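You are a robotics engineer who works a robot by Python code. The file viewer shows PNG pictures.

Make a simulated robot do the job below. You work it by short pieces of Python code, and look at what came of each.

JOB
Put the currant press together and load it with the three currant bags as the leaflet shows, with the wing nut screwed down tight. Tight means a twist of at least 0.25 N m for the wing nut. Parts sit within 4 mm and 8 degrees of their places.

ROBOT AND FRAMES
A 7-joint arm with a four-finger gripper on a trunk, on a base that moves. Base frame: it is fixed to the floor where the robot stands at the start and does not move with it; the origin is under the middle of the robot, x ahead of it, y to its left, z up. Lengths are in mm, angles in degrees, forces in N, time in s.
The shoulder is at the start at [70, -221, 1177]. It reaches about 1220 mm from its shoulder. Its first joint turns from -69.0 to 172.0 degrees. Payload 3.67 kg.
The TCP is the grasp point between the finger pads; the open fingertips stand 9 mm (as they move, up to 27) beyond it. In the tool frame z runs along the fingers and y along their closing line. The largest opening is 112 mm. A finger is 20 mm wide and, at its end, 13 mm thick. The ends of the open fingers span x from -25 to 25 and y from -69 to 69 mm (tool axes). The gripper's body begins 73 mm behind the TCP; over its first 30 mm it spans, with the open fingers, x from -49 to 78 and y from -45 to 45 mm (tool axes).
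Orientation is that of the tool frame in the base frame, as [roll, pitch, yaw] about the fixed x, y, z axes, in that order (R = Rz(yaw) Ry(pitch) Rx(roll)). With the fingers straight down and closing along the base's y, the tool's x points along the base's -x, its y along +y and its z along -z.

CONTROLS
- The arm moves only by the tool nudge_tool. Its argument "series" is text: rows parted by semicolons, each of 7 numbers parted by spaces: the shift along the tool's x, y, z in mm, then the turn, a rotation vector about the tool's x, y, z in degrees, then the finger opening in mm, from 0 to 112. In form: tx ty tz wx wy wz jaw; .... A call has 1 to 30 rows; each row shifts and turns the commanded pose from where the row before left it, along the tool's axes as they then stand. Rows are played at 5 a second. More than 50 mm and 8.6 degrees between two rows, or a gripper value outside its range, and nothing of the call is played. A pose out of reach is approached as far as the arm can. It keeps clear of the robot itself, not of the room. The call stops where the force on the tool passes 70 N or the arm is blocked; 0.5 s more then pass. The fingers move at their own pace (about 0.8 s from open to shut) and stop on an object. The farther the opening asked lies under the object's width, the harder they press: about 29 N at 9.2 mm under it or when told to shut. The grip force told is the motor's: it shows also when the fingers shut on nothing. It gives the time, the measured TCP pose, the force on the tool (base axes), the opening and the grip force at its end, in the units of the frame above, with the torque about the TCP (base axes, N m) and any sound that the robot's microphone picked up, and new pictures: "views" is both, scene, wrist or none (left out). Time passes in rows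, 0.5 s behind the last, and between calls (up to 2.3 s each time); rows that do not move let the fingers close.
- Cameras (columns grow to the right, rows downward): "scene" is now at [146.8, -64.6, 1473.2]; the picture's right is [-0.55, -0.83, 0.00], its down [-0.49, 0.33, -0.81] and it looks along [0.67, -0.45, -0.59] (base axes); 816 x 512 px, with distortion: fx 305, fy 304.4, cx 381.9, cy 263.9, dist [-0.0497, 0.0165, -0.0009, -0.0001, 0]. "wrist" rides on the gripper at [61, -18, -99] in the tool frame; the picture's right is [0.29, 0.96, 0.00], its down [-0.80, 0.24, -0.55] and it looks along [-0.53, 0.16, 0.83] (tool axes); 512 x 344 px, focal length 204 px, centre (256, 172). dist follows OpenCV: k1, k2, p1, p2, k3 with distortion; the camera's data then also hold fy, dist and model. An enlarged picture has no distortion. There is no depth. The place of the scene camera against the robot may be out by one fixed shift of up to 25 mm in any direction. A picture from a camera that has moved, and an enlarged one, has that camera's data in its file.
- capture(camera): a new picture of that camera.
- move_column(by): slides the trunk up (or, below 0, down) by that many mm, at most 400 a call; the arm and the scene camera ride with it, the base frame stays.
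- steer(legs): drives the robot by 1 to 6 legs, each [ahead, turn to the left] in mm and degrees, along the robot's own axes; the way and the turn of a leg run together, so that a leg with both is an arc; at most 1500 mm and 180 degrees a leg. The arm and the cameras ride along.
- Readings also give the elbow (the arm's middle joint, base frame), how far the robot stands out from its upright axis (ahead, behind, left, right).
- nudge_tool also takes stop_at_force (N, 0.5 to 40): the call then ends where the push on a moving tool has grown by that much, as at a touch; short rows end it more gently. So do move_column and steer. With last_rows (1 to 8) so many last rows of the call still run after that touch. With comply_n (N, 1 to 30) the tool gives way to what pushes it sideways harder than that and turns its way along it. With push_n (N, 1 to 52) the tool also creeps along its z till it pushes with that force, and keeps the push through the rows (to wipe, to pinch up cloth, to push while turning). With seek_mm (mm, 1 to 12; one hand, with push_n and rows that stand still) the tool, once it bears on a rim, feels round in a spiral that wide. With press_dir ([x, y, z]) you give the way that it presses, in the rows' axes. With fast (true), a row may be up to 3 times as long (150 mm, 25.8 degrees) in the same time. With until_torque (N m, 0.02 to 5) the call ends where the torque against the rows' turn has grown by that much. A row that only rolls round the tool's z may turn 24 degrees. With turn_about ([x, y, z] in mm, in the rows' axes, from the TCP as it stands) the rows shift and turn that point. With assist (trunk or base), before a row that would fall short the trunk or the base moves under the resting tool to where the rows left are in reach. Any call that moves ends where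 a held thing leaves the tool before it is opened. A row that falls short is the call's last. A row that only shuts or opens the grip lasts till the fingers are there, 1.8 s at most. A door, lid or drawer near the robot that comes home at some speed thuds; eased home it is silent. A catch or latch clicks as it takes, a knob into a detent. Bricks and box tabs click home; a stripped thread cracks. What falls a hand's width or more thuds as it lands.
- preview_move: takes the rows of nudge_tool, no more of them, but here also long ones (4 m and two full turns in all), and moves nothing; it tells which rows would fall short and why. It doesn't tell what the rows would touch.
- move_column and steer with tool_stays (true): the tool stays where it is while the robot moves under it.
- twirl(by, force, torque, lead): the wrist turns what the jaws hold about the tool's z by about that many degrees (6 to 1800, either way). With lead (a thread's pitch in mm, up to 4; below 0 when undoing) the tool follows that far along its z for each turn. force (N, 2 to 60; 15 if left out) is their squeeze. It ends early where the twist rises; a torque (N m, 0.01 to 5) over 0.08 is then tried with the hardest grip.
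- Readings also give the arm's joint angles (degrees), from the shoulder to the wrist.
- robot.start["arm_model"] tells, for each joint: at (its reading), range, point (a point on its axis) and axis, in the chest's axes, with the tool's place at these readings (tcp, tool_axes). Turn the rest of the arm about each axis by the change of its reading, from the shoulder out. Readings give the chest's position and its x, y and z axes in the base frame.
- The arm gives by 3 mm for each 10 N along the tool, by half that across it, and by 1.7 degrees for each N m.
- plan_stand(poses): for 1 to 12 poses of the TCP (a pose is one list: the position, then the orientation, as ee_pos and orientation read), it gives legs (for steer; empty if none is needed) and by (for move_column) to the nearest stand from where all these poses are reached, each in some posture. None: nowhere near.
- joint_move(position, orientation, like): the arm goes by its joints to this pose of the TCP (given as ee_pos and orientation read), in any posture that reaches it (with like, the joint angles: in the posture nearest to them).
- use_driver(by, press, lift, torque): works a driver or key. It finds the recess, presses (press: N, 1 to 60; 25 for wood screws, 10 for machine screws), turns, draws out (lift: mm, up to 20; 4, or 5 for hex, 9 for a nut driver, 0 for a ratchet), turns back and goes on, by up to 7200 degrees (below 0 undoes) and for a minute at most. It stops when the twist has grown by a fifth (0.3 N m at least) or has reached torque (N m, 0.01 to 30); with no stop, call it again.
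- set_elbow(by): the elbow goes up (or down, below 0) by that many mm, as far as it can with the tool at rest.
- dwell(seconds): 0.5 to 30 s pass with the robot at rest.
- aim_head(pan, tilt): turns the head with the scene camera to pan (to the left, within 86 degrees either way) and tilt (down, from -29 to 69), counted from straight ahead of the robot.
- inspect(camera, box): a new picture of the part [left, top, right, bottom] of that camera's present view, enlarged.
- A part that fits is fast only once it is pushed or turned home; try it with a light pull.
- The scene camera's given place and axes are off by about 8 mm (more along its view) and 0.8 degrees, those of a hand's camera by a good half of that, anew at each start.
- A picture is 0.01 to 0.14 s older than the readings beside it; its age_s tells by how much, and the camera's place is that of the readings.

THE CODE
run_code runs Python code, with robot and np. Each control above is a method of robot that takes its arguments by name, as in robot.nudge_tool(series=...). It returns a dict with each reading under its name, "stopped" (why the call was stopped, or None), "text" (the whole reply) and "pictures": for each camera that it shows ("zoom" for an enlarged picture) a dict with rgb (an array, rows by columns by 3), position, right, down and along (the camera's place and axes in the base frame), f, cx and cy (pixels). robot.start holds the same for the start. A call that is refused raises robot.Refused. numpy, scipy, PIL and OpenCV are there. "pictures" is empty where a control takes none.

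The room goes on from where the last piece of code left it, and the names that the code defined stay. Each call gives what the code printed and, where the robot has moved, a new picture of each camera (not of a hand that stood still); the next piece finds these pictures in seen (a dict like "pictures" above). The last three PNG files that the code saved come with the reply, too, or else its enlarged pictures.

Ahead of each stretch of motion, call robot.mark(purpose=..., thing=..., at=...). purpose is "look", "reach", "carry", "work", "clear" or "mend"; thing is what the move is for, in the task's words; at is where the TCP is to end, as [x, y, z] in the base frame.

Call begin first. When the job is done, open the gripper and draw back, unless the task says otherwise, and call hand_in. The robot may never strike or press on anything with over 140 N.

Request:
begin()

```text
The code runs in /workdir/runs/start0.
time_s: 0.0
ee_pos: [526.1, 107.4, 1156.4]
orientation: [180.0, 0.0, 180.0]
wrist_force: [-0.5, 0.1, -0.3]
torque: [-0.01, 0.0, 0.03]
grip_width: 112.1
grip_force: 0.1
joint angles: [162.0, -2.8, 40.0, 115.3, -12.4, -49.6, 47.2]
elbow: [259.0, -170.2, 1661.5]
trunk travel left (down, up): [-625.0, 215.0]
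robot x, y, heading: [2.5, -2.9, 0.0]
stands out: [596.0, 280.0, 300.0, 300.0]
chest position: [-0.7, -0.8, 1176.0]
chest axes: [[1.0, 0.0, -0.0001], [0.0, 1.0, 0.0001], [0.0001, -0.0001, 1.0]]
head pan, tilt: [-33.7, 36.1]
at 0 s; pictures: scene, wrist
```

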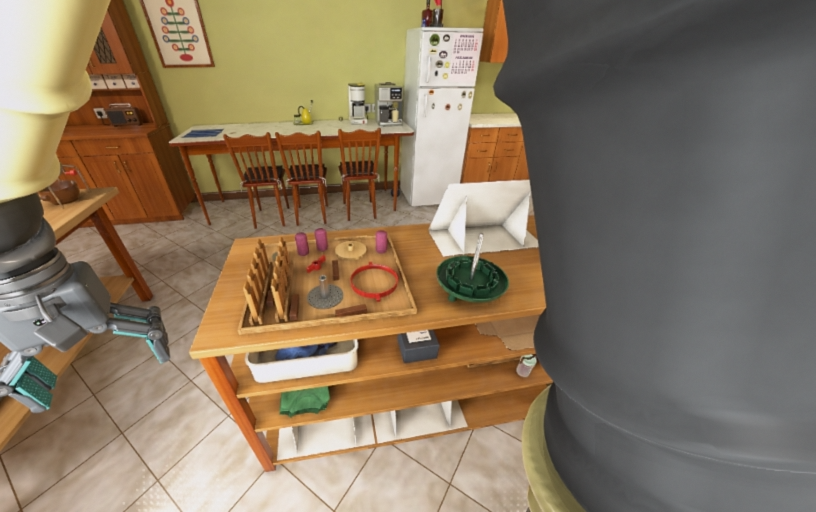

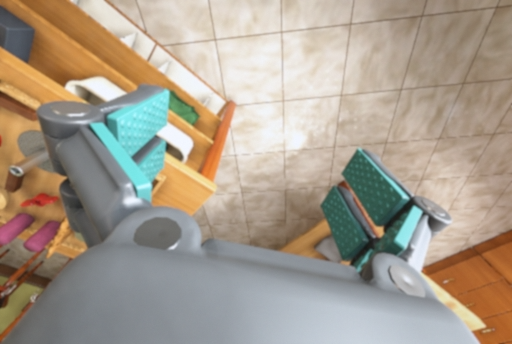

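```python
import cv2, json
from PIL import Image
print(robot.start.keys())
print(robot.start["arm_model"])
for k,v in robot.start['pictures'].items(): print(k,{a:b for a,b in v.items() if a!='rgb'})
r1=robot.inspect(camera="scene", box=[230,215,420,345])
r2=robot.inspect(camera="scene", box=[410,170,560,320])
print({a:b for a,b in r1['pictures']['zoom'].items() if a!='rgb'}, r1['pictures']['zoom']['rgb'].shape)
```

```text
dict_keys(['stopped', 'text', 'time_s', 'ee_pos', 'orientation', 'wrist_force', 'torque', 'grip_width', 'grip_force', 'joint angles', 'elbow', 'trunk travel left (down, up)', 'robot x, y, heading', 'stands out', 'chest position', 'chest axes', 'head pan, tilt', 'pictures', 'arm_model'])
{'at': [161.95, -2.84, 40.04, 115.3, -12.37, -49.62, 47.25], 'range': [[-66.0, 170.0], [-23.0, 147.0], [-147.0, 147.0], [2.0, 144.0], [-164.0, 164.0], [-115.0, 115.0], [-172.0, 172.0]], 'point': [[69.9, -136.0, 0.1], [69.9, -221.3, 0.1], [118.1, -213.6, 148.3], [256.9, -172.0, 484.2], [357.8, -74.4, 411.9], [526.6, 108.3, 200.5], [526.6, 108.3, 145.5]], 'axis': [[0.0, -1.0, 0.0001], [0.9509, 0.0, -0.3096], [0.3093, 0.0497, 0.9497], [-0.6234, 0.7647, 0.163], [0.5171, 0.5596, -0.6476], [0.7346, -0.6785, 0.0002], [0.0004, 0.0, -1.0]], 'slides': [False, False, False, False, False, False, False], 'tcp': [526.7, 108.3, -21.0], 'tool_axes': [[-1.0, -0.0004, -0.0004], [-0.0004, 1.0, 0.0], [0.0004, 0.0, -1.0]]}
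scene {'position': array([ 146.8,  -64.6, 1473.2]), 'right': array([-0.5547, -0.8321,  0.    ]), 'down': array([-0.4903,  0.3269, -0.8079]), 'along': array([ 0.6722, -0.4481, -0.5893]), 'f': 305.0, 'cx': 381.9, 'cy': 263.9, 'fy': 304.4, 'dist': array([-0.0497,  0.0165, -0.0009, -0.0001,  0.    ]), 'model': 'radial', 'age_s': 0.029}
wrist {'position': array([ 465.6,   90.3, 1255.4]), 'right': array([-2.870e-01,  9.579e-01,  9.000e-04]), 'down': array([0.7974, 0.2384, 0.5544]), 'along': array([ 0.5308,  0.1598, -0.8323]), 'f': 204.4, 'cx': 256.0, 'cy': 172.0, 'age_s': 0.028}
{'position': array([ 146.8,  -64.6, 1473.2]), 'right': array([-0.5547, -0.8321,  0.    ]), 'down': array([-0.4903,  0.3269, -0.8079]), 'along': array([ 0.6722, -0.4481, -0.5893]), 'f': 1177.3, 'cx': 631.6, 'cy': 191.1, 'age_s': 0.029} (510, 816, 3)
at 0 s; pictures: 002_zoom.png, 003_zoom.png
```

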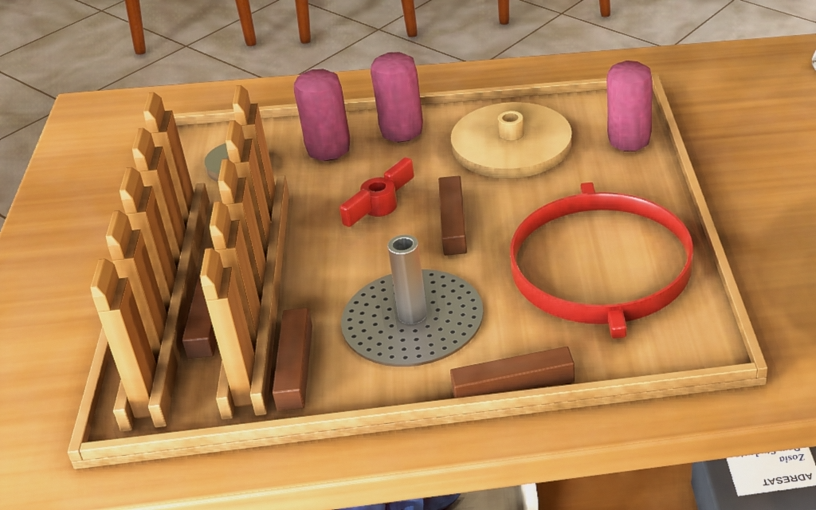

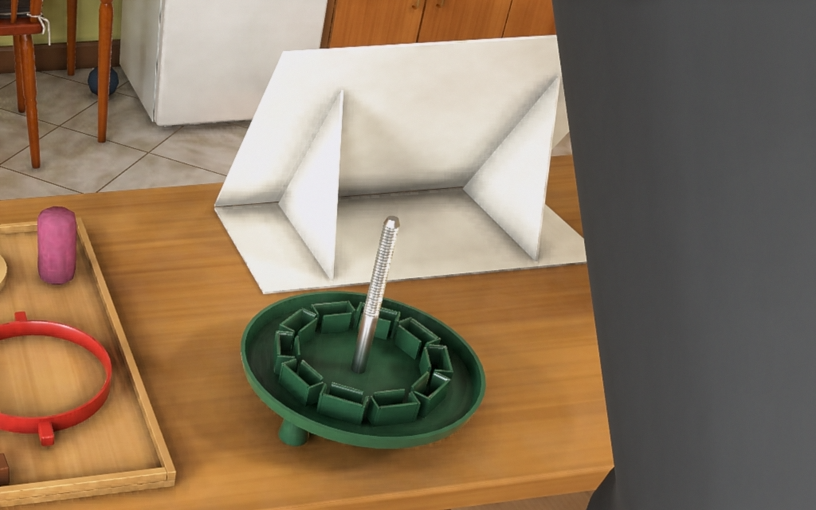

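```python
from scipy.spatial.transform import Rotation as Rot
np.set_printoptions(precision=1,suppress=True,linewidth=150)
def ray(p,u,v):
    if 'dist' in p and p.get('dist') is not None:
        K=np.array([[p['f'],0,p['cx']],[0,p.get('fy',p['f']),p['cy']],[0,0,1.]])
        x,y=cv2.undistortPoints(np.array([[[u,v]]],float),K,np.array(p['dist'],float))[0,0]
    else:
        x=(u-p['cx'])/p['f']; y=(v-p['cy'])/p.get('fy',p['f'])
    d=x*np.array(p['right'])+y*np.array(p['down'])+np.array(p['along'])
    return np.array(p['position'],float), d/np.linalg.norm(d)
def atz(p,u,v,z):
    o,d=ray(p,u,v); return o+d*(z-o[2])/d[2]
def proj(p,X):
    X=np.atleast_2d(np.array(X,float))-p['position']
    c=np.stack([X@p['right'],X@p['down'],X@p['along']],1)
    x=c[:,0]/c[:,2]; y=c[:,1]/c[:,2]
    if 'dist' in p and p.get('dist') is not None:
        k1,k2,p1,p2,k3=p['dist']; r2=x*x+y*y; s=1+k1*r2+k2*r2*r2+k3*r2**3
        x,y=x*s+2*p1*x*y+p2*(r2+2*x*x), y*s+p1*(r2+2*y*y)+2*p2*x*y
    return np.stack([p['f']*x+p['cx'],p.get('fy',p['f'])*y+p['cy']],1)
def tri(obs):
    A=np.zeros((3,3));b=np.zeros(3)
    rs=[ray(*o) for o in obs]
    for o,d in rs:
        M=np.eye(3)-np.outer(d,d);A+=M;b+=M@o
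    X=np.linalg.solve(A,b)
    return X,[round(float(np.linalg.norm(np.cross(X-o,d))),1) for o,d in rs]
S0=robot.start['pictures']['scene']; Z0a=r1['pictures']['zoom']; Z0b=r2['pictures']['zoom']
print('leg foot',atz(S0,268,469,0))
for z in (700,750,800,850,900):
    print(z,atz(S0,190,352,z),atz(S0,235,238,z),atz(S0,545,308,z),atz(S0,430,224,z))
print('chairs',atz(S0,255,227,0),atz(S0,378,218,0),atz(S0,210,224,0),'fridge',atz(S0,412,206,0),atz(S0,465,202,0))
print('other table leg',atz(S0,147,299,0), 'cabinet',atz(S0,180,220,0))
r3=robot.inspect(camera="scene", box=[230,320,560,480])
r4=robot.inspect(camera="scene", box=[130,0,330,130])
```

```text
leg foot [846.4  60.    0. ]
700 [971.3 106.7 700. ] [1610.5 -170.1  700. ] [ 473.2 -994.1  700. ] [ 1185.1 -1060.6   700. ]
750 [918.   95.6 750. ] [1515.9 -163.3  750. ] [ 452.1 -934.   750. ] [1118.  -996.2  750. ]
800 [864.7  84.5 800. ] [1421.2 -156.5  800. ] [ 431.  -873.9  800. ] [1050.8 -931.8  800. ]
850 [811.4  73.4 850. ] [1326.6 -149.7  850. ] [ 409.9 -813.8  850. ] [ 983.7 -867.4  850. ]
900 [758.   62.4 900. ] [1231.9 -142.8  900. ] [ 388.8 -753.7  900. ] [ 916.5 -803.   900. ]
chairs [3043.8 -481.4    0. ] [ 2521.1 -1598.9     0. ] [3369.7 -111.9    0. ] fridge [ 2551.9 -2070.1     0. ] [ 2301.4 -2644.1     0. ]
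other table leg [2408.4  468.6    0. ] cabinet [3646.9  141.1    0. ]
at 0 s; pictures: 004_zoom.png, 005_zoom.png
```

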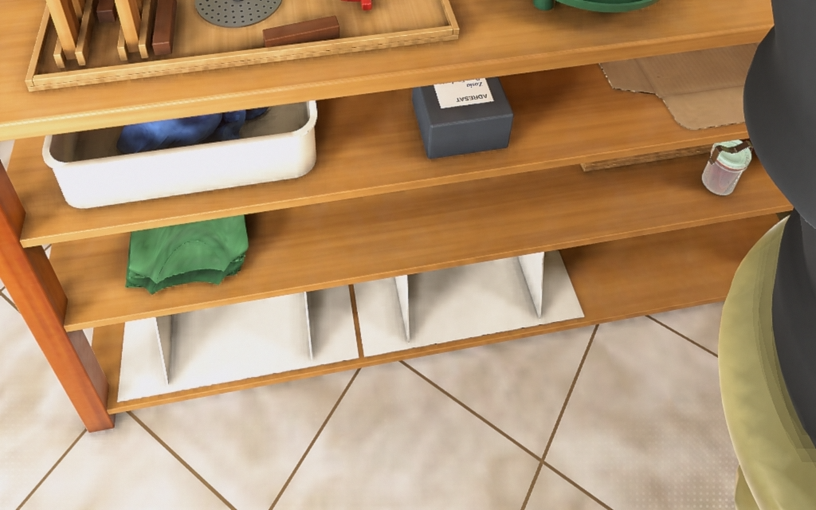

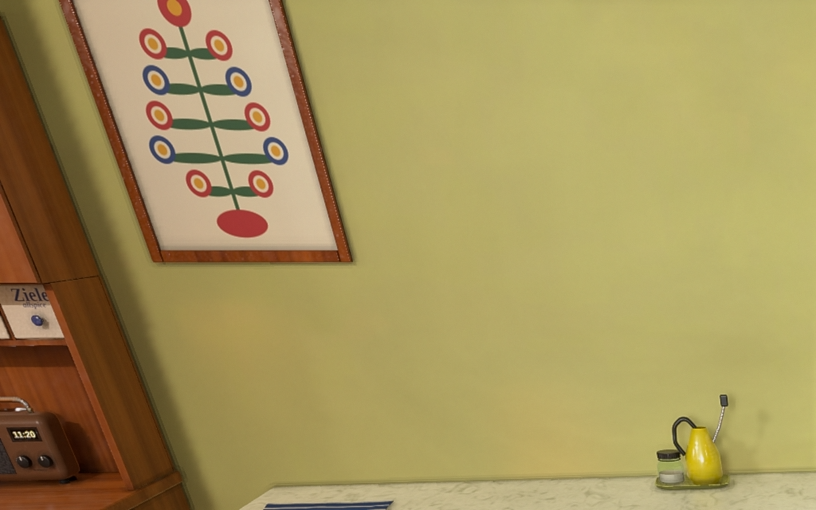

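```python
robot.mark(purpose="look",thing="way round the table to the leaflet",at=[526,107,1156])
def save(p,name): Image.fromarray(p['rgb']).save(name)
a=robot.aim_head(pan=25,tilt=35); S1=a['pictures']['scene']; save(S1,'s1.png')
a=robot.aim_head(pan=-85,tilt=35); S2=a['pictures']['scene']; save(S2,'s2.png')
print(a['text'])
```

```text
time_s: 4.0
ee_pos: [526.1, 107.4, 1156.4]
orientation: [180.0, 0.0, 180.0]
wrist_force: [0.2, 1.3, -0.3]
torque: [0.03, -0.01, 0.02]
grip_width: 112.1
grip_force: 0.1
joint angles: [162.0, -2.8, 40.0, 115.3, -12.4, -49.6, 47.2]
elbow: [259.0, -170.2, 1661.5]
trunk travel left (down, up): [-625.0, 215.0]
robot x, y, heading: [2.5, -2.9, 0.0]
stands out: [596.0, 280.0, 300.0, 300.0]
chest position: [-0.7, -0.8, 1176.0]
chest axes: [[1.0, 0.0, -0.0001], [0.0, 1.0, 0.0001], [0.0001, -0.0001, 1.0]]
head pan, tilt: [-85.0, 35.0]
at 4 s; pictures: scene, wrist, s1.png, s2.png
```

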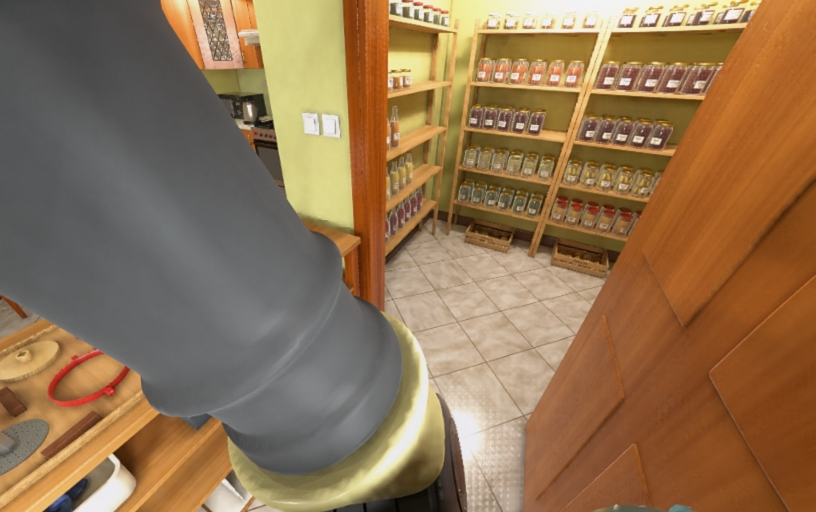

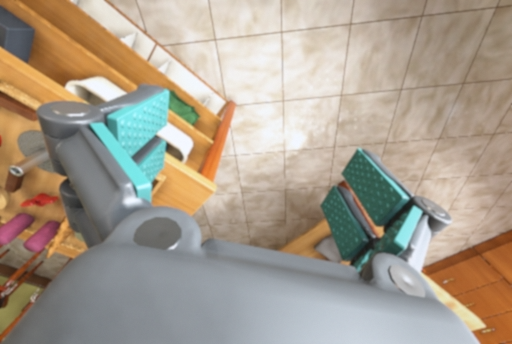

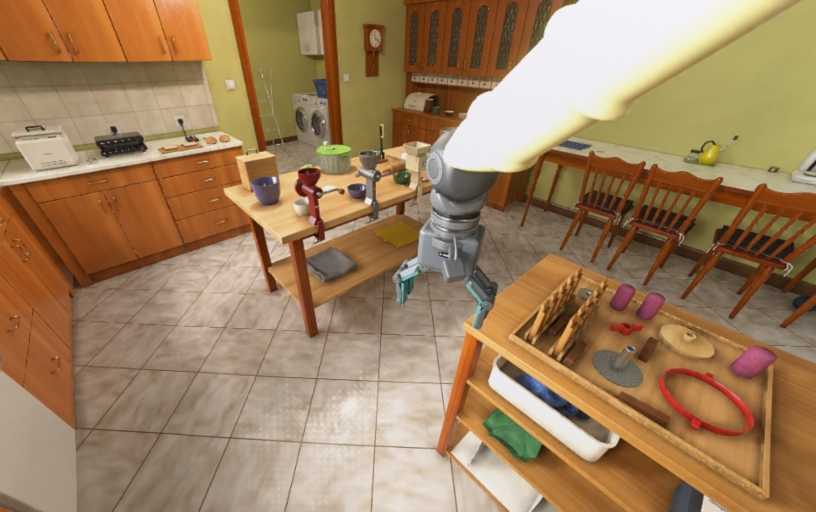

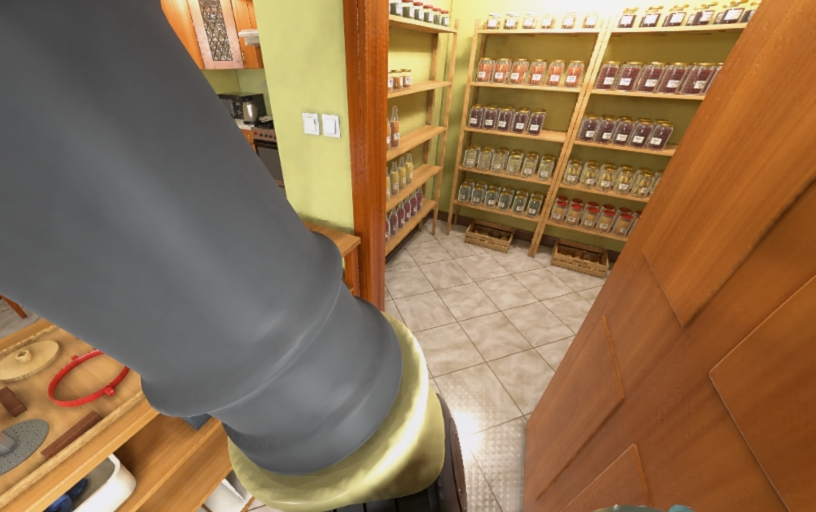

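```python
for n,(u,v) in dict(leg_work=(442,456),t2leg1=(313,337),t2leg2=(272,293),cab=(75,285),chair1=(560,250),chair2=(590,263),chair3=(607,270),chair4=(645,287),chair5=(682,298),chair6=(730,318),tleg=(521,225)).items():
    print(n,atz(S1,u,v,0))
for z in (800,830,860,900):
    print(z,'work',atz(S1,464,324,z),atz(S1,551,254,z),'t2',atz(S1,283,238,z),atz(S1,224,189,z),atz(S1,430,187,z))
print(atz(S2,528,420,0),atz(S2,360,238,850))
print(tri([(S0,190,352),(S1,464,324)]), tri([(S0,235,238),(S1,551,254)]))
print('t2 from S0',[atz(S0,116,187,z) for z in (800,850,900)])
```

```text
leg_work [816.   58.6   0. ]
t2leg1 [1154.2  992.     0. ]
t2leg2 [1377.9 1521.4    0. ]
cab [ 776.8 3016.2    0. ]
chair1 [2956.6 -451.1    0. ]
chair2 [2835.9 -689.     0. ]
chair3 [2779.6 -812.9    0. ]
chair4 [ 2644.7 -1060.4     0. ]
chair5 [ 2606.  -1289.3     0. ]
chair6 [ 2485.2 -1527.1     0. ]
tleg [3323.2  -82.2    0. ]
800 work [847.8  96.5 800. ] [1388.  -144.8  800. ] t2 [1028.7  936.6  800. ] [1348.7 1662.9  800. ] [1895.3  534.5  800. ]
830 work [817.1  94.4 830. ] [1333.3 -136.2  830. ] t2 [990.  897.2 830. ] [1295.7 1591.2  830. ] [1818.1  512.9  830. ]
860 work [786.4  92.3 860. ] [1278.6 -127.6  860. ] t2 [951.2 857.8 860. ] [1242.7 1519.5  860. ] [1740.8  491.3  860. ]
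900 work [745.5  89.5 900. ] [1205.7 -116.1  900. ] t2 [899.6 805.2 900. ] [1172.1 1423.9  900. ] [1637.8  462.6  900. ]
[-590.5 -939.2    0. ] [  243.9 -1182.8   850. ]
(array([930. , 100.4, 729.4]), [7.0, 7.0]) (array([1465.6, -158.2,  767.1]), [8.6, 8.6])
t2 from S0 [array([2449.6,  316.7,  800. ]), array([2278.5,  288.4,  850. ]), array([2107.5,  260.1,  900. ])]
at 4 s; pictures: none, as the robot has not moved
```

```python
th=np.radians(-24.0)
def room(P): return np.array([P[0]*np.cos(th)+P[1]*np.sin(th), -P[0]*np.sin(th)+P[1]*np.cos(th),P[2]])
H=840
for n,(u,v) in dict(standL_far=(215,207),standL_near=(263,293),standR=(585,262),pressfoot=(293,440),traycorner=(175,485),trayfar=(80,222),edge1=(300,510),edge2=(612,470),far1=(100,195)).items():
    print(n,room(atz(Z0b,u,v,H)))
print(room(atz(S0,190,352,H)),room(atz(S0,235,238,H)),room(atz(S1,464,324,H)),room(atz(S1,551,254,H)),room(atz(S2,360,238,H)))
print('t2',room(atz(S1,313,337,0)),room(atz(S0,147,299,0)),[room(atz(S1,283,238,z)) for z in (750,800)], room(atz(S1,320,240,700)))
print('chairs',room(atz(S1,645,287,0)),room(atz(S0,255,227,0)),room(atz(S0,412,206,0)))
```

```text
standL_far [1216.5 -377.2  840. ]
standL_near [1026.  -374.2  840. ]
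standR [1023.8 -758.2  840. ]
pressfoot [ 796.3 -323.9  840. ]
traycorner [ 759.3 -203.5  840. ]
trayfar [1209.  -204.7  840. ]
edge1 [ 713.4 -299.5  840. ]
edge2 [ 712.5 -586.6  840. ]
far1 [1270.4 -242.1  840. ]
[720.2 403.5 840. ] [1290.6  409.3  840. ] [699.  413.8 840. ] [1255.6  413.1  840. ] [ 713.5 -995.7  840. ]
t2 [ 651.  1375.6    0. ] [2009.6 1407.6    0. ] [array([ 591.1, 1360.4,  750. ]), array([ 558.8, 1274.1,  800. ])] [ 754.7 1304.8  700. ]
chairs [2847.4  107.     0. ] [2976.4  798.2    0. ] [3173.3 -853.2    0. ]
at 4 s; pictures: none, as the robot has not moved
```

```python
robot.mark(purpose="look",thing="leaflet (faces the far side of the table)",at=[1650,420,1156])
robot.aim_head(pan=-20,tilt=42)
a=robot.steer(legs=[[0,40],[510,0],[726,-64]])
print(a['text'])
x,y,h=a['robot x, y, heading']; print(room([x,y,0]),h+24)
```

```text
time_s: 14.7
ee_pos: [1602.0, 282.7, 1156.6]
orientation: [180.0, 0.0, 155.3]
wrist_force: [-0.6, -0.4, 0.1]
torque: [-0.02, -0.03, 0.01]
grip_width: 112.1
grip_force: 0.0
joint angles: [162.0, -2.9, 40.0, 115.3, -12.3, -49.6, 47.2]
elbow: [1241.0, 142.2, 1661.8]
trunk travel left (down, up): [-625.0, 215.0]
robot x, y, heading: [1078.5, 402.6, -24.8]
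stands out: [596.0, 280.0, 300.0, 300.0]
chest position: [1078.4, 406.5, 1177.9]
chest axes: [[0.9079, -0.4192, 0.0], [0.4192, 0.9079, 0.0001], [-0.0001, -0.0001, 1.0]]
head pan, tilt: [-20.1, 42.0]
cut short: leg 3
[821.5 806.5   0. ] -0.8000000000000007
at 15 s; pictures: scene, wrist
```

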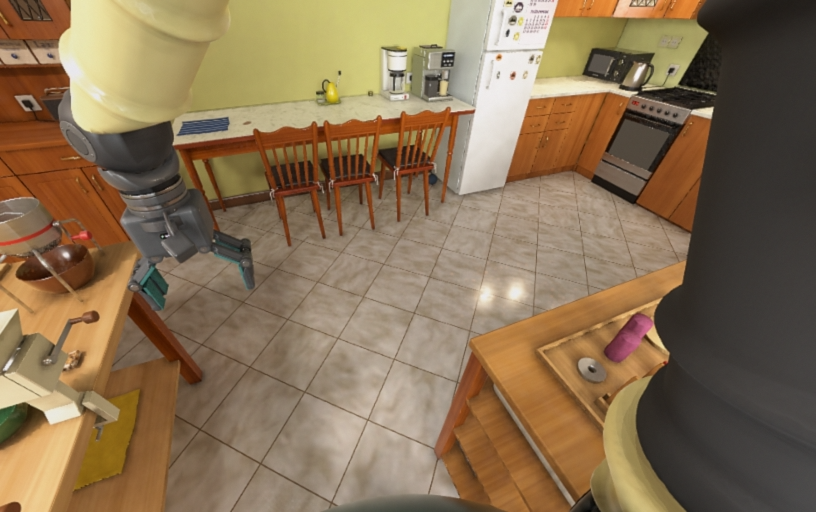

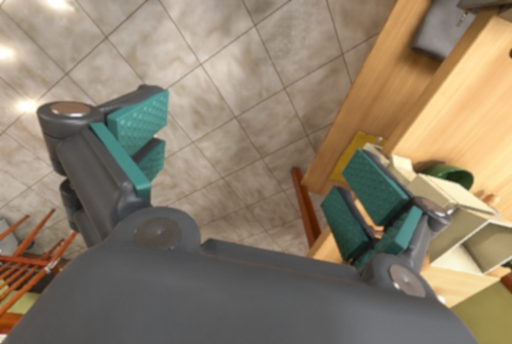

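```python
print(a['stopped'],a.keys(), a.get('cut short'))
S3=a['pictures']['scene']
print('far leg',room(atz(S3,438,457,0)),'corner',room(atz(S3,470,340,840)),'t2leg',room(atz(S3,199,383,0)),room(atz(S3,139,255,780)), room(atz(S3,115,415,800)))
print('chairs',room(atz(S3,290,246,0)),room(atz(S3,428,215,0)),'fridge',room(atz(S3,461,195,0)),'stove',room(atz(S3,634,204,0)),room(atz(S3,690,230,0)))
print(tri([(S0,235,238),(S1,551,254),(S3,470,340)]))
```

```text
None dict_keys(['stopped', 'text', 'time_s', 'ee_pos', 'orientation', 'wrist_force', 'torque', 'grip_width', 'grip_force', 'joint angles', 'elbow', 'trunk travel left (down, up)', 'robot x, y, heading', 'stands out', 'chest position', 'chest axes', 'head pan, tilt', 'cut short', 'pictures']) leg 3
far leg [1254.2  407.4   -0. ] corner [1286.5  424.3  840. ] t2leg [1972.3 1380.9    0. ] [2028.2 1287.9  780. ] [1408.9 1213.6  800. ]
chairs [2931.4  780.1    0. ] [2941.1 -410.7    0. ] fridge [3143.3 -871.5    0. ] stove [ 2428.  -2343.7     0. ] [ 1955.2 -2403.9     0. ]
(array([1351.4, -144.9,  828.1]), [10.3, 9.5, 0.9])
at 15 s; pictures: none, as the robot has not moved
```

```python
a=robot.steer(legs=[[680,0],[707,-90],[420,0],[160,-60]])
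print(a['text'])
x,y,h=a['robot x, y, heading']; print(room([x,y,0]),h+24)
S4=a['pictures']['scene']
```

```text
time_s: 27.2
ee_pos: [1089.5, -1089.2, 1154.7]
orientation: [180.0, 0.1, 3.0]
wrist_force: [-0.3, 0.1, 0.6]
torque: [0.01, 0.0, 0.0]
grip_width: 112.1
grip_force: 0.1
joint angles: [162.0, -2.9, 40.0, 115.3, -12.2, -49.6, 47.1]
elbow: [1343.7, -796.5, 1661.4]
trunk travel left (down, up): [-625.0, 215.0]
robot x, y, heading: [1611.3, -954.3, -177.0]
stands out: [596.0, 280.0, 300.0, 300.0]
chest position: [1609.6, -953.4, 1177.3]
chest axes: [[-0.9986, -0.0526, -0.0001], [0.0526, -0.9986, 0.0], [-0.0001, 0.0, 1.0]]
head pan, tilt: [-20.1, 42.0]
cut short: leg 2
[1860.1 -216.4    0. ] -153.0
at 27 s; pictures: scene, wrist
```

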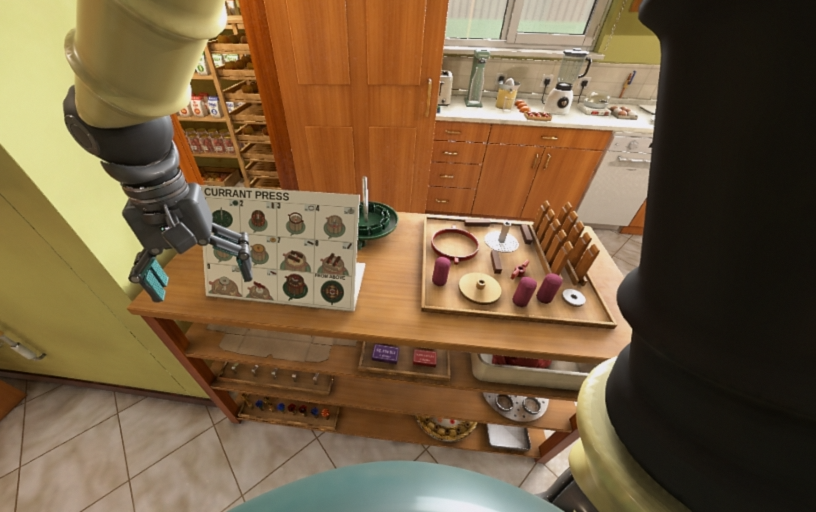

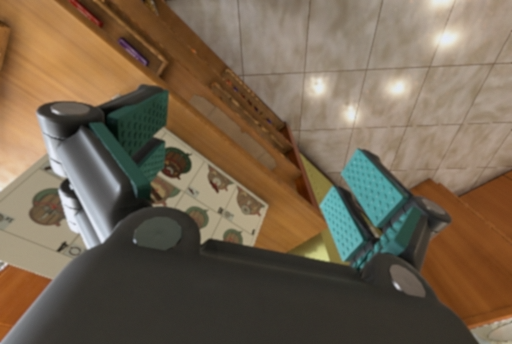

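```python
L1=robot.inspect(camera="scene", box=[195,180,375,315])
L2=robot.inspect(camera="scene", box=[270,195,365,255])
L3=robot.inspect(camera="scene", box=[270,250,365,310])
```

```text
at 27 s; pictures: 014_zoom.png, 015_zoom.png, 016_zoom.png
```

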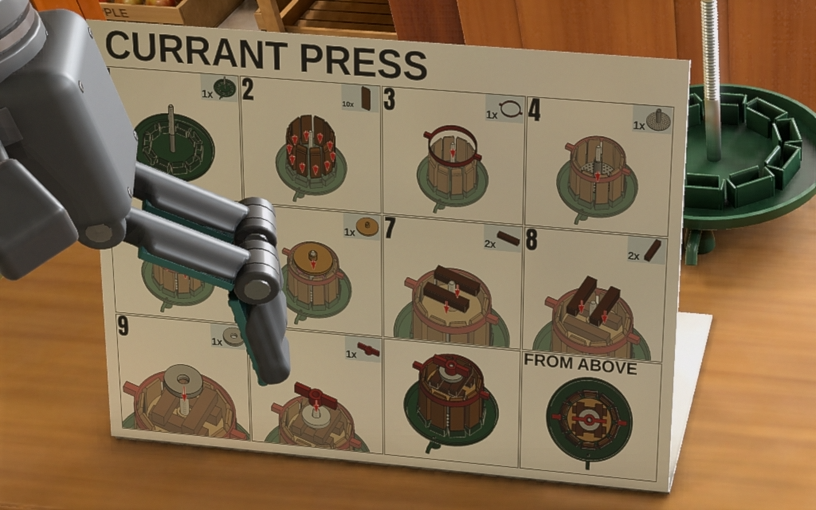

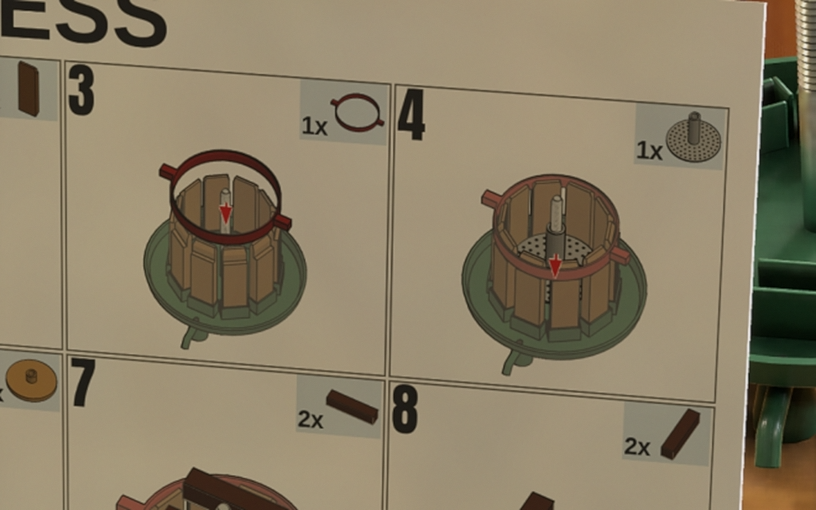

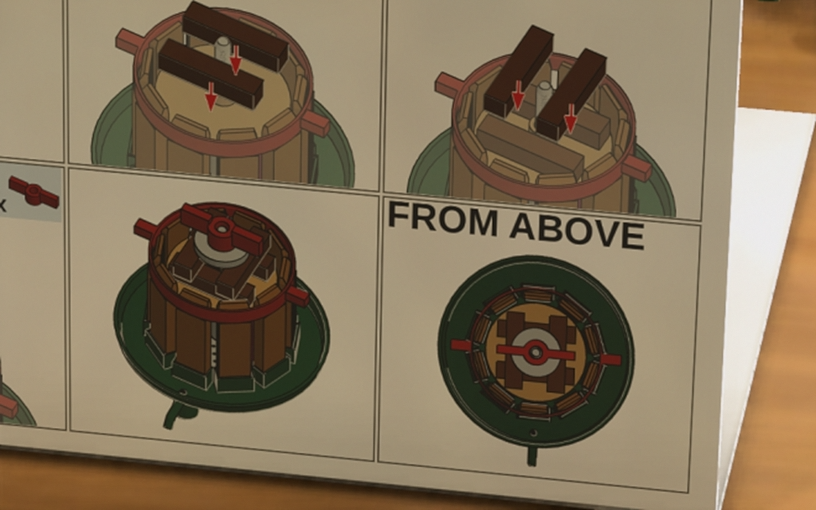

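```python
def zoom(cam,box,name=None):
    p=robot.inspect(camera=cam,box=[int(round(b)) for b in box])['pictures']['zoom']
    return p
Z4a=zoom('scene',[415,190,625,335])
Z4b=zoom('scene',[520,195,610,295])
Z4c=zoom('scene',[200,195,290,255])
```

```text
at 27 s; pictures: 017_zoom.png, 018_zoom.png, 019_zoom.png
```

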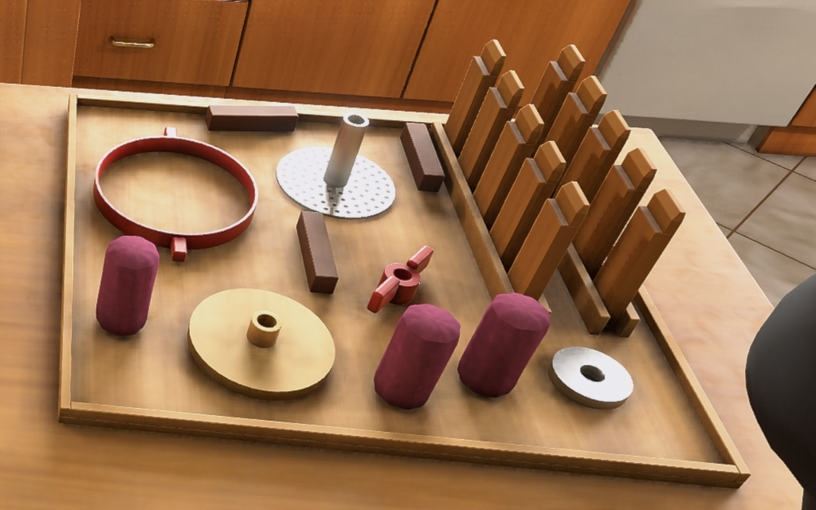

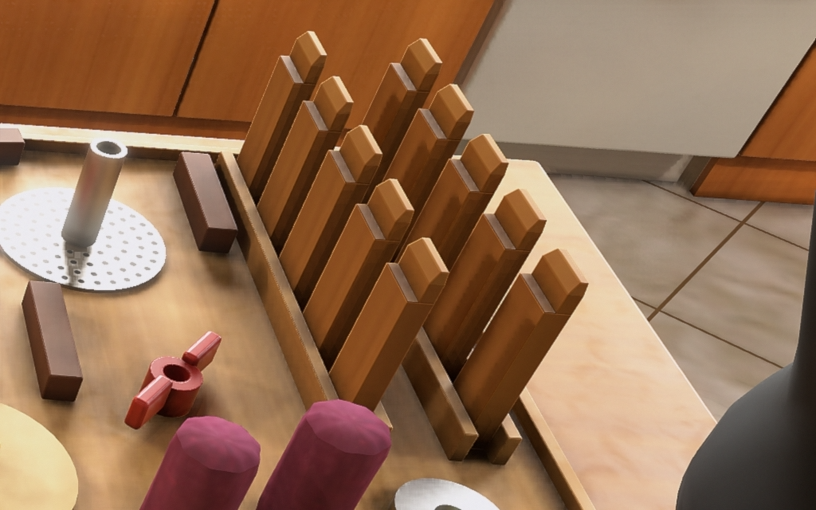

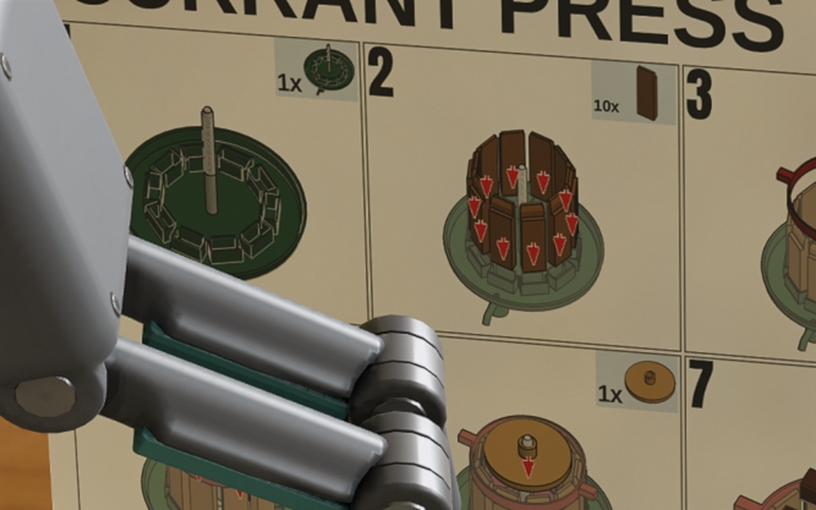

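```python
pairs={
'tube_top':((403,244),(355,121)),
'plate_hub':((510,118),(264,321)),
'nut':((378,186),(402,271)),
'tray_c1':((75,452),None),
'lug_near0':((617,326),(171,130)),
'lug_far0':((587,186),(179,251)),
'trayNR':((763,366),(74,96)),
'trayFR':((652,74),(64,406)),
}
for k,(p,q) in pairs.items():
    if q is None: continue
    X,e=tri([(Z0a,*p),(Z4a,*q)]); print(k,room(X),e)
X,e=tri([(Z0b,392,218),(S4,365,177)]); print('rod top',room(X),X,e)
print('edge',room(atz(S4,128,309,835)),room(atz(S4,600,360,835)))
L1z=L1['pictures']['zoom']
X,e=tri([(Z0b,283,51),(L1z,690,60)]); print('leaflet top corner',room(X),X,e)
X,e=tri([(Z0b,215,207),(L1z,669,492)]); print('leaflet bottom corner',room(X),X,e)
Z4d=zoom('scene',[335,170,415,260])
```

```text
tube_top [870.3  48.6 917.9] [5.4, 5.4]
plate_hub [1099.7  -50.   875.6] [6.2, 6.2]
nut [1017.9   73.7  869.3] [5.5, 5.5]
lug_near0 [ 819.7 -105.8  858.2] [5.3, 5.3]
lug_far0 [1004.2 -108.6  858.5] [5.4, 5.4]
trayNR [ 763.8 -204.8  854.1] [3.6, 3.6]
trayFR [1191.  -203.2  856.8] [6.5, 6.5]
rod top [ 849.5 -406.4 1035.4] [ 610.8 -716.7 1035.4] [2.7, 2.7]
edge [1279.5 -994.1  835. ] [1284.9  205.2  835. ]
leaflet top corner [1070.9 -380.7 1098.9] [ 823.5 -783.3 1098.9] [2.7, 2.7]
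leaflet bottom corner [1215.  -380.9  841.9] [ 955.  -842.2  841.9] [4.4, 4.4]
at 27 s; pictures: 020_zoom.png
```

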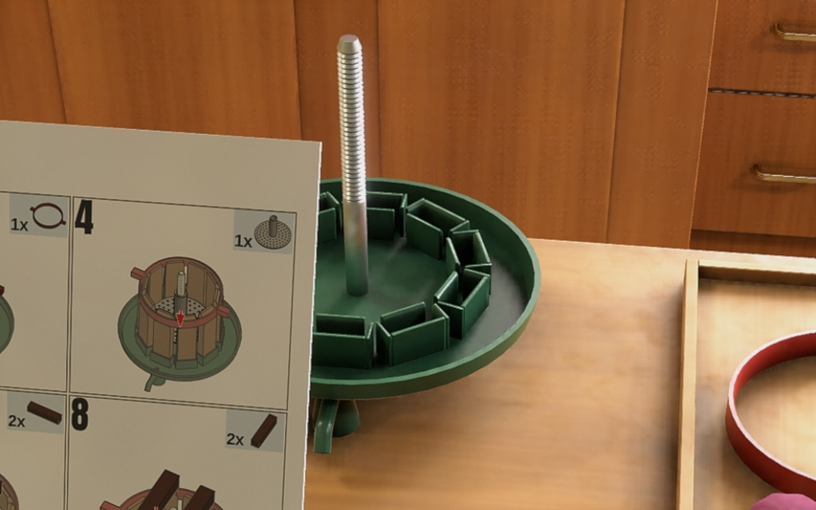

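```python
robot.mark(purpose="reach",thing="stand at the table for the staves",at=[870,-720,1246])
robot.move_column(by=90)
a=robot.steer(legs=[[0,-34],[240,7]])
print(a['text'])
x,y,h=a['robot x, y, heading']; print(room([x,y,0]),h+24)
S5=a['pictures']['scene']
```

```text
time_s: 32.4
ee_pos: [881.3, -717.5, 1245.4]
orientation: [-179.9, 0.1, -24.9]
wrist_force: [-0.4, 0.1, 0.1]
torque: [0.02, 0.06, 0.0]
grip_width: 112.1
grip_force: 0.0
joint angles: [162.0, -2.9, 40.0, 115.3, -12.2, -49.6, 47.2]
elbow: [1241.6, -577.8, 1750.5]
trunk travel left (down, up): [-715.0, 125.0]
robot x, y, heading: [1404.0, -843.7, 154.9]
stands out: [593.0, 280.0, 300.0, 300.0]
chest position: [1403.9, -841.1, 1266.3]
chest axes: [[-0.9067, 0.4218, 0.0015], [-0.4218, -0.9067, 0.0003], [0.0015, -0.0004, 1.0]]
head pan, tilt: [-20.1, 42.0]
[1625.8 -199.7    0. ] 178.9
at 32 s; pictures: scene, wrist
```

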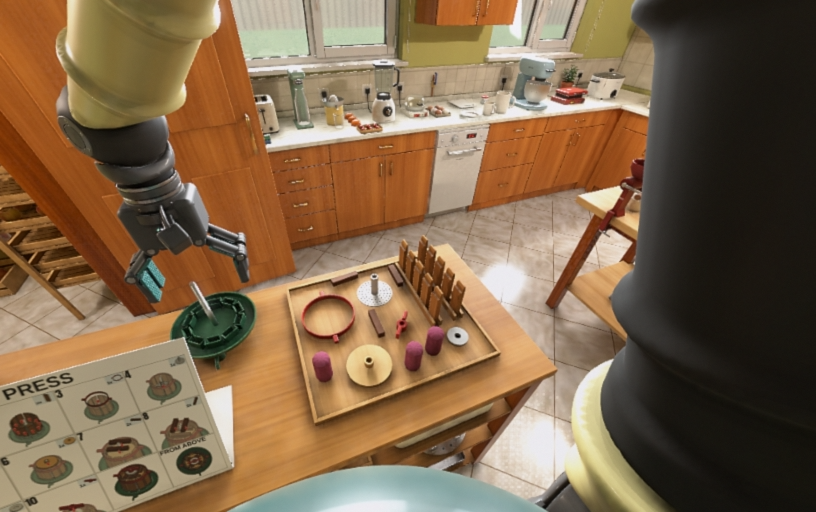

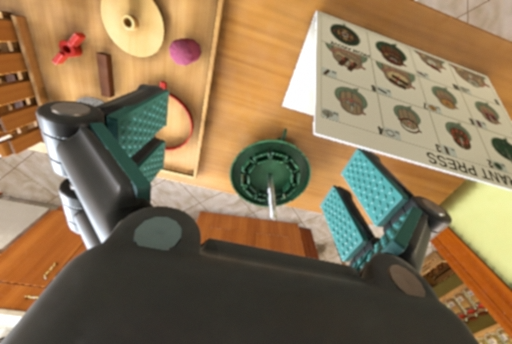

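```python
W5=a['pictures']['wrist']; st5=a
Z5press=zoom('scene',[160,272,270,372])
Z5tray=zoom('scene',[280,228,505,428])
Z5stav=zoom('scene',[380,230,480,335])
W5press=zoom('wrist',[215,120,325,225])
robot.mark(purpose="look",thing="leaflet, press and tray",at=[881,-717,1245])
a=robot.aim_head(pan=8,tilt=50); S6=a['pictures']['scene']; st6=a
print(proj(S6,[[955,-842,842],[823,-783,1099],[800,-1190,842],[670,-1130,1099]]))
save(W5press,'w.png');save(Z5press,'p.png');save(Z5stav,'s.png')
```

```text
Traceback (most recent call last):
  File "code13", line 2, in <module>
    W5=a['pictures']['wrist']; st5=a
       ~~~~~~~~~~~~~^^^^^^^^^
KeyError: 'wrist'
at 32 s; pictures: none, as the robot has not moved
```

```python
st5=a
W5=robot.capture(camera='wrist')['pictures']['wrist']
Z5press=zoom('scene',[160,272,270,372])
Z5tray=zoom('scene',[280,228,505,428])
Z5stav=zoom('scene',[380,230,480,335])
W5press=zoom('wrist',[215,120,325,225])
robot.mark(purpose="look",thing="leaflet, press and tray",at=[881,-717,1245])
a=robot.aim_head(pan=8,tilt=50); S6=a['pictures']['scene']; st6=a
print(proj(S6,[[955,-842,842],[823,-783,1099],[800,-1190,842],[670,-1130,1099]]))
save(W5press,'w.png');save(Z5press,'p.png');save(Z5stav,'s.png')
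```

```text
[[323.3 363.7]
 [321.9 243.6]
 [174.6 343.4]
 [149.8 228.5]]
at 34 s; pictures: scene, wrist, w.png, p.png, s.png
```

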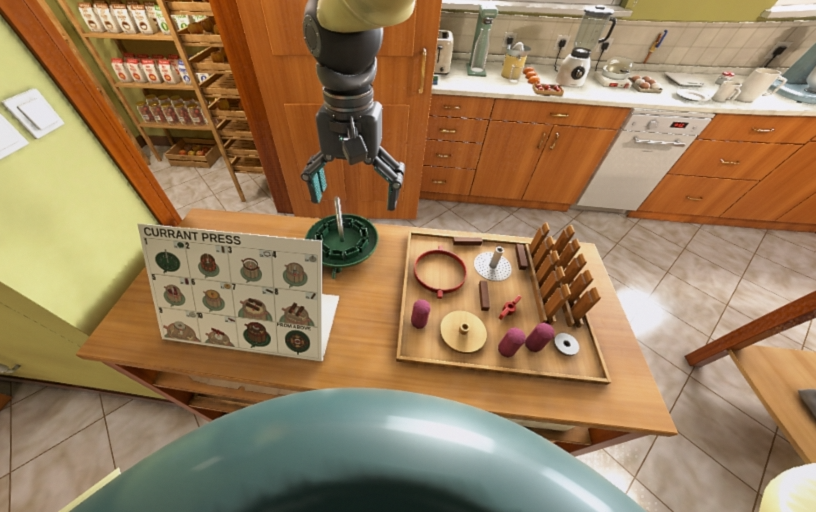

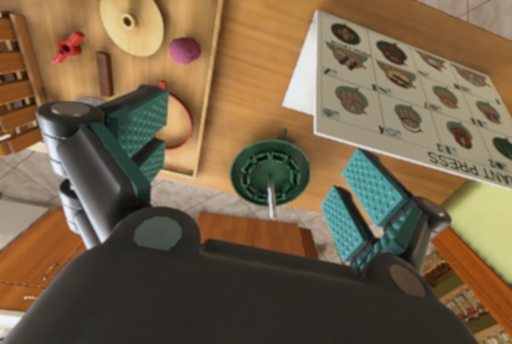

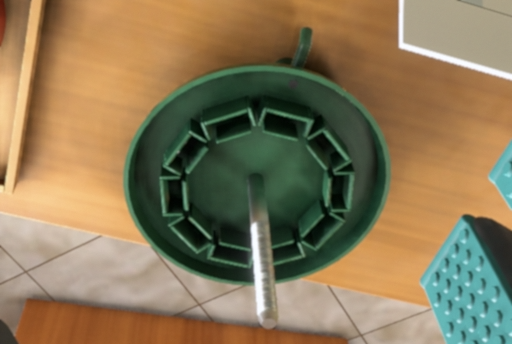

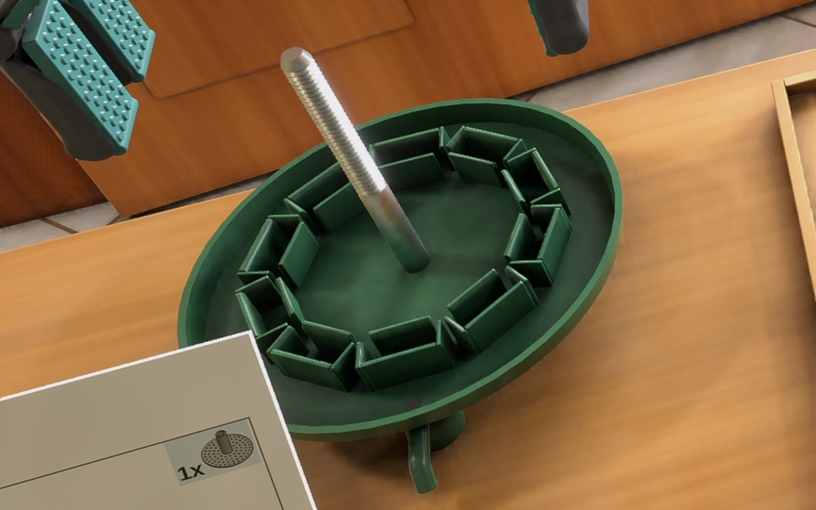

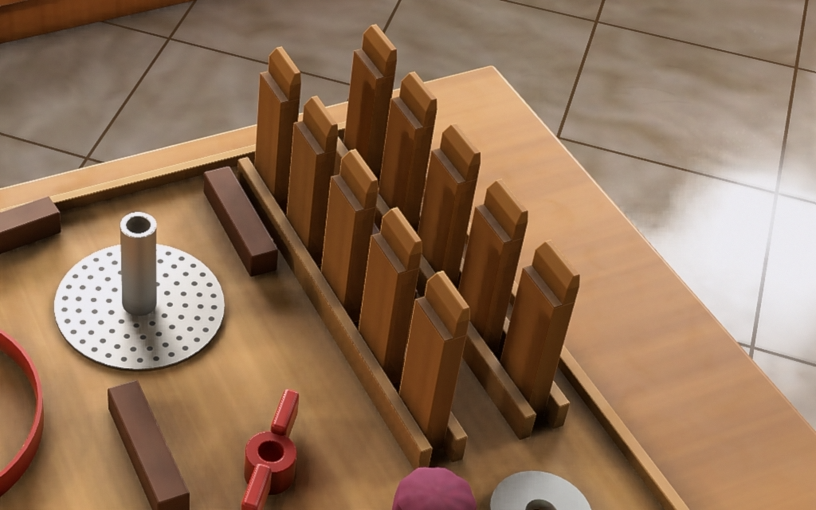

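```python
La=zoom('scene',[148,270,238,318])
Lb=zoom('scene',[152,305,242,355])
Lc=zoom('scene',[185,242,275,288])
```

```text
at 34 s; pictures: 031_zoom.png, 032_zoom.png, 033_zoom.png
```

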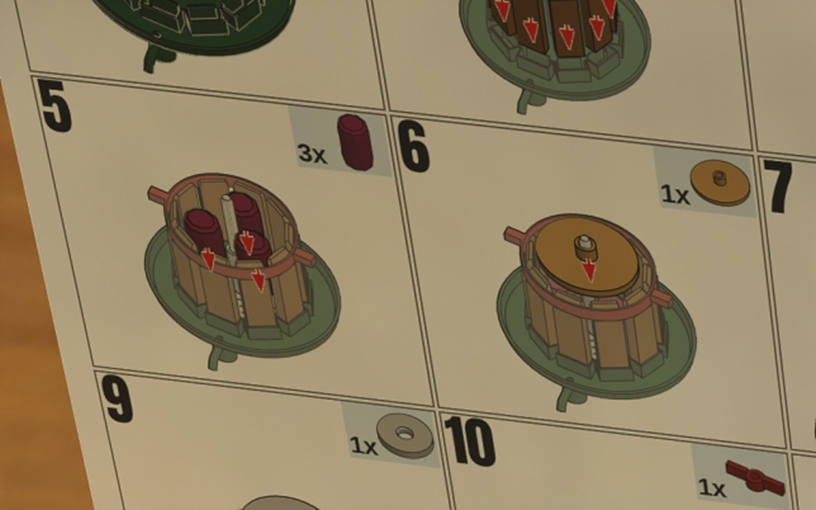

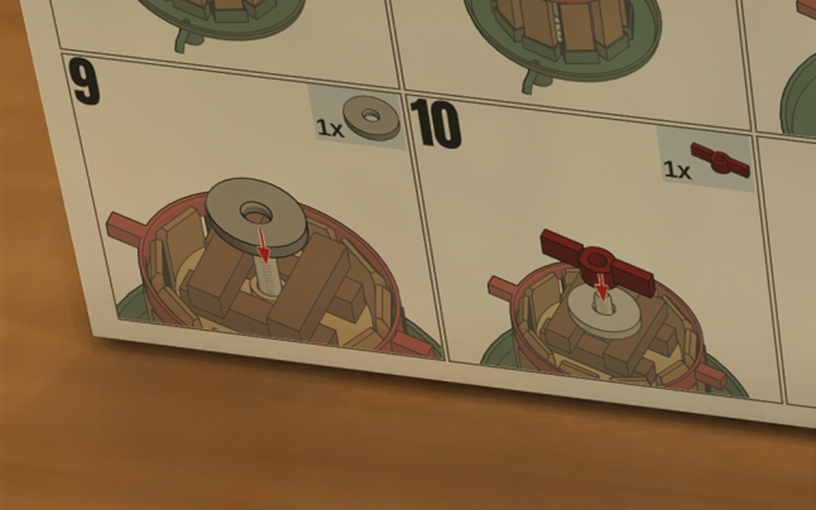

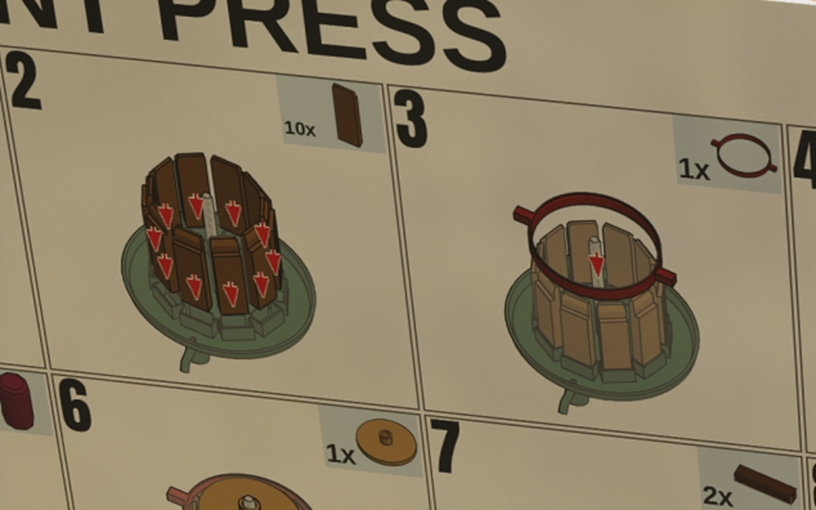

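```python
Ld=zoom('scene',[232,282,322,325])
Le=zoom('scene',[235,315,320,362])
Z6press=zoom('scene',[285,190,405,282])
```

```text
at 34 s; pictures: 034_zoom.png, 035_zoom.png, 036_zoom.png
```

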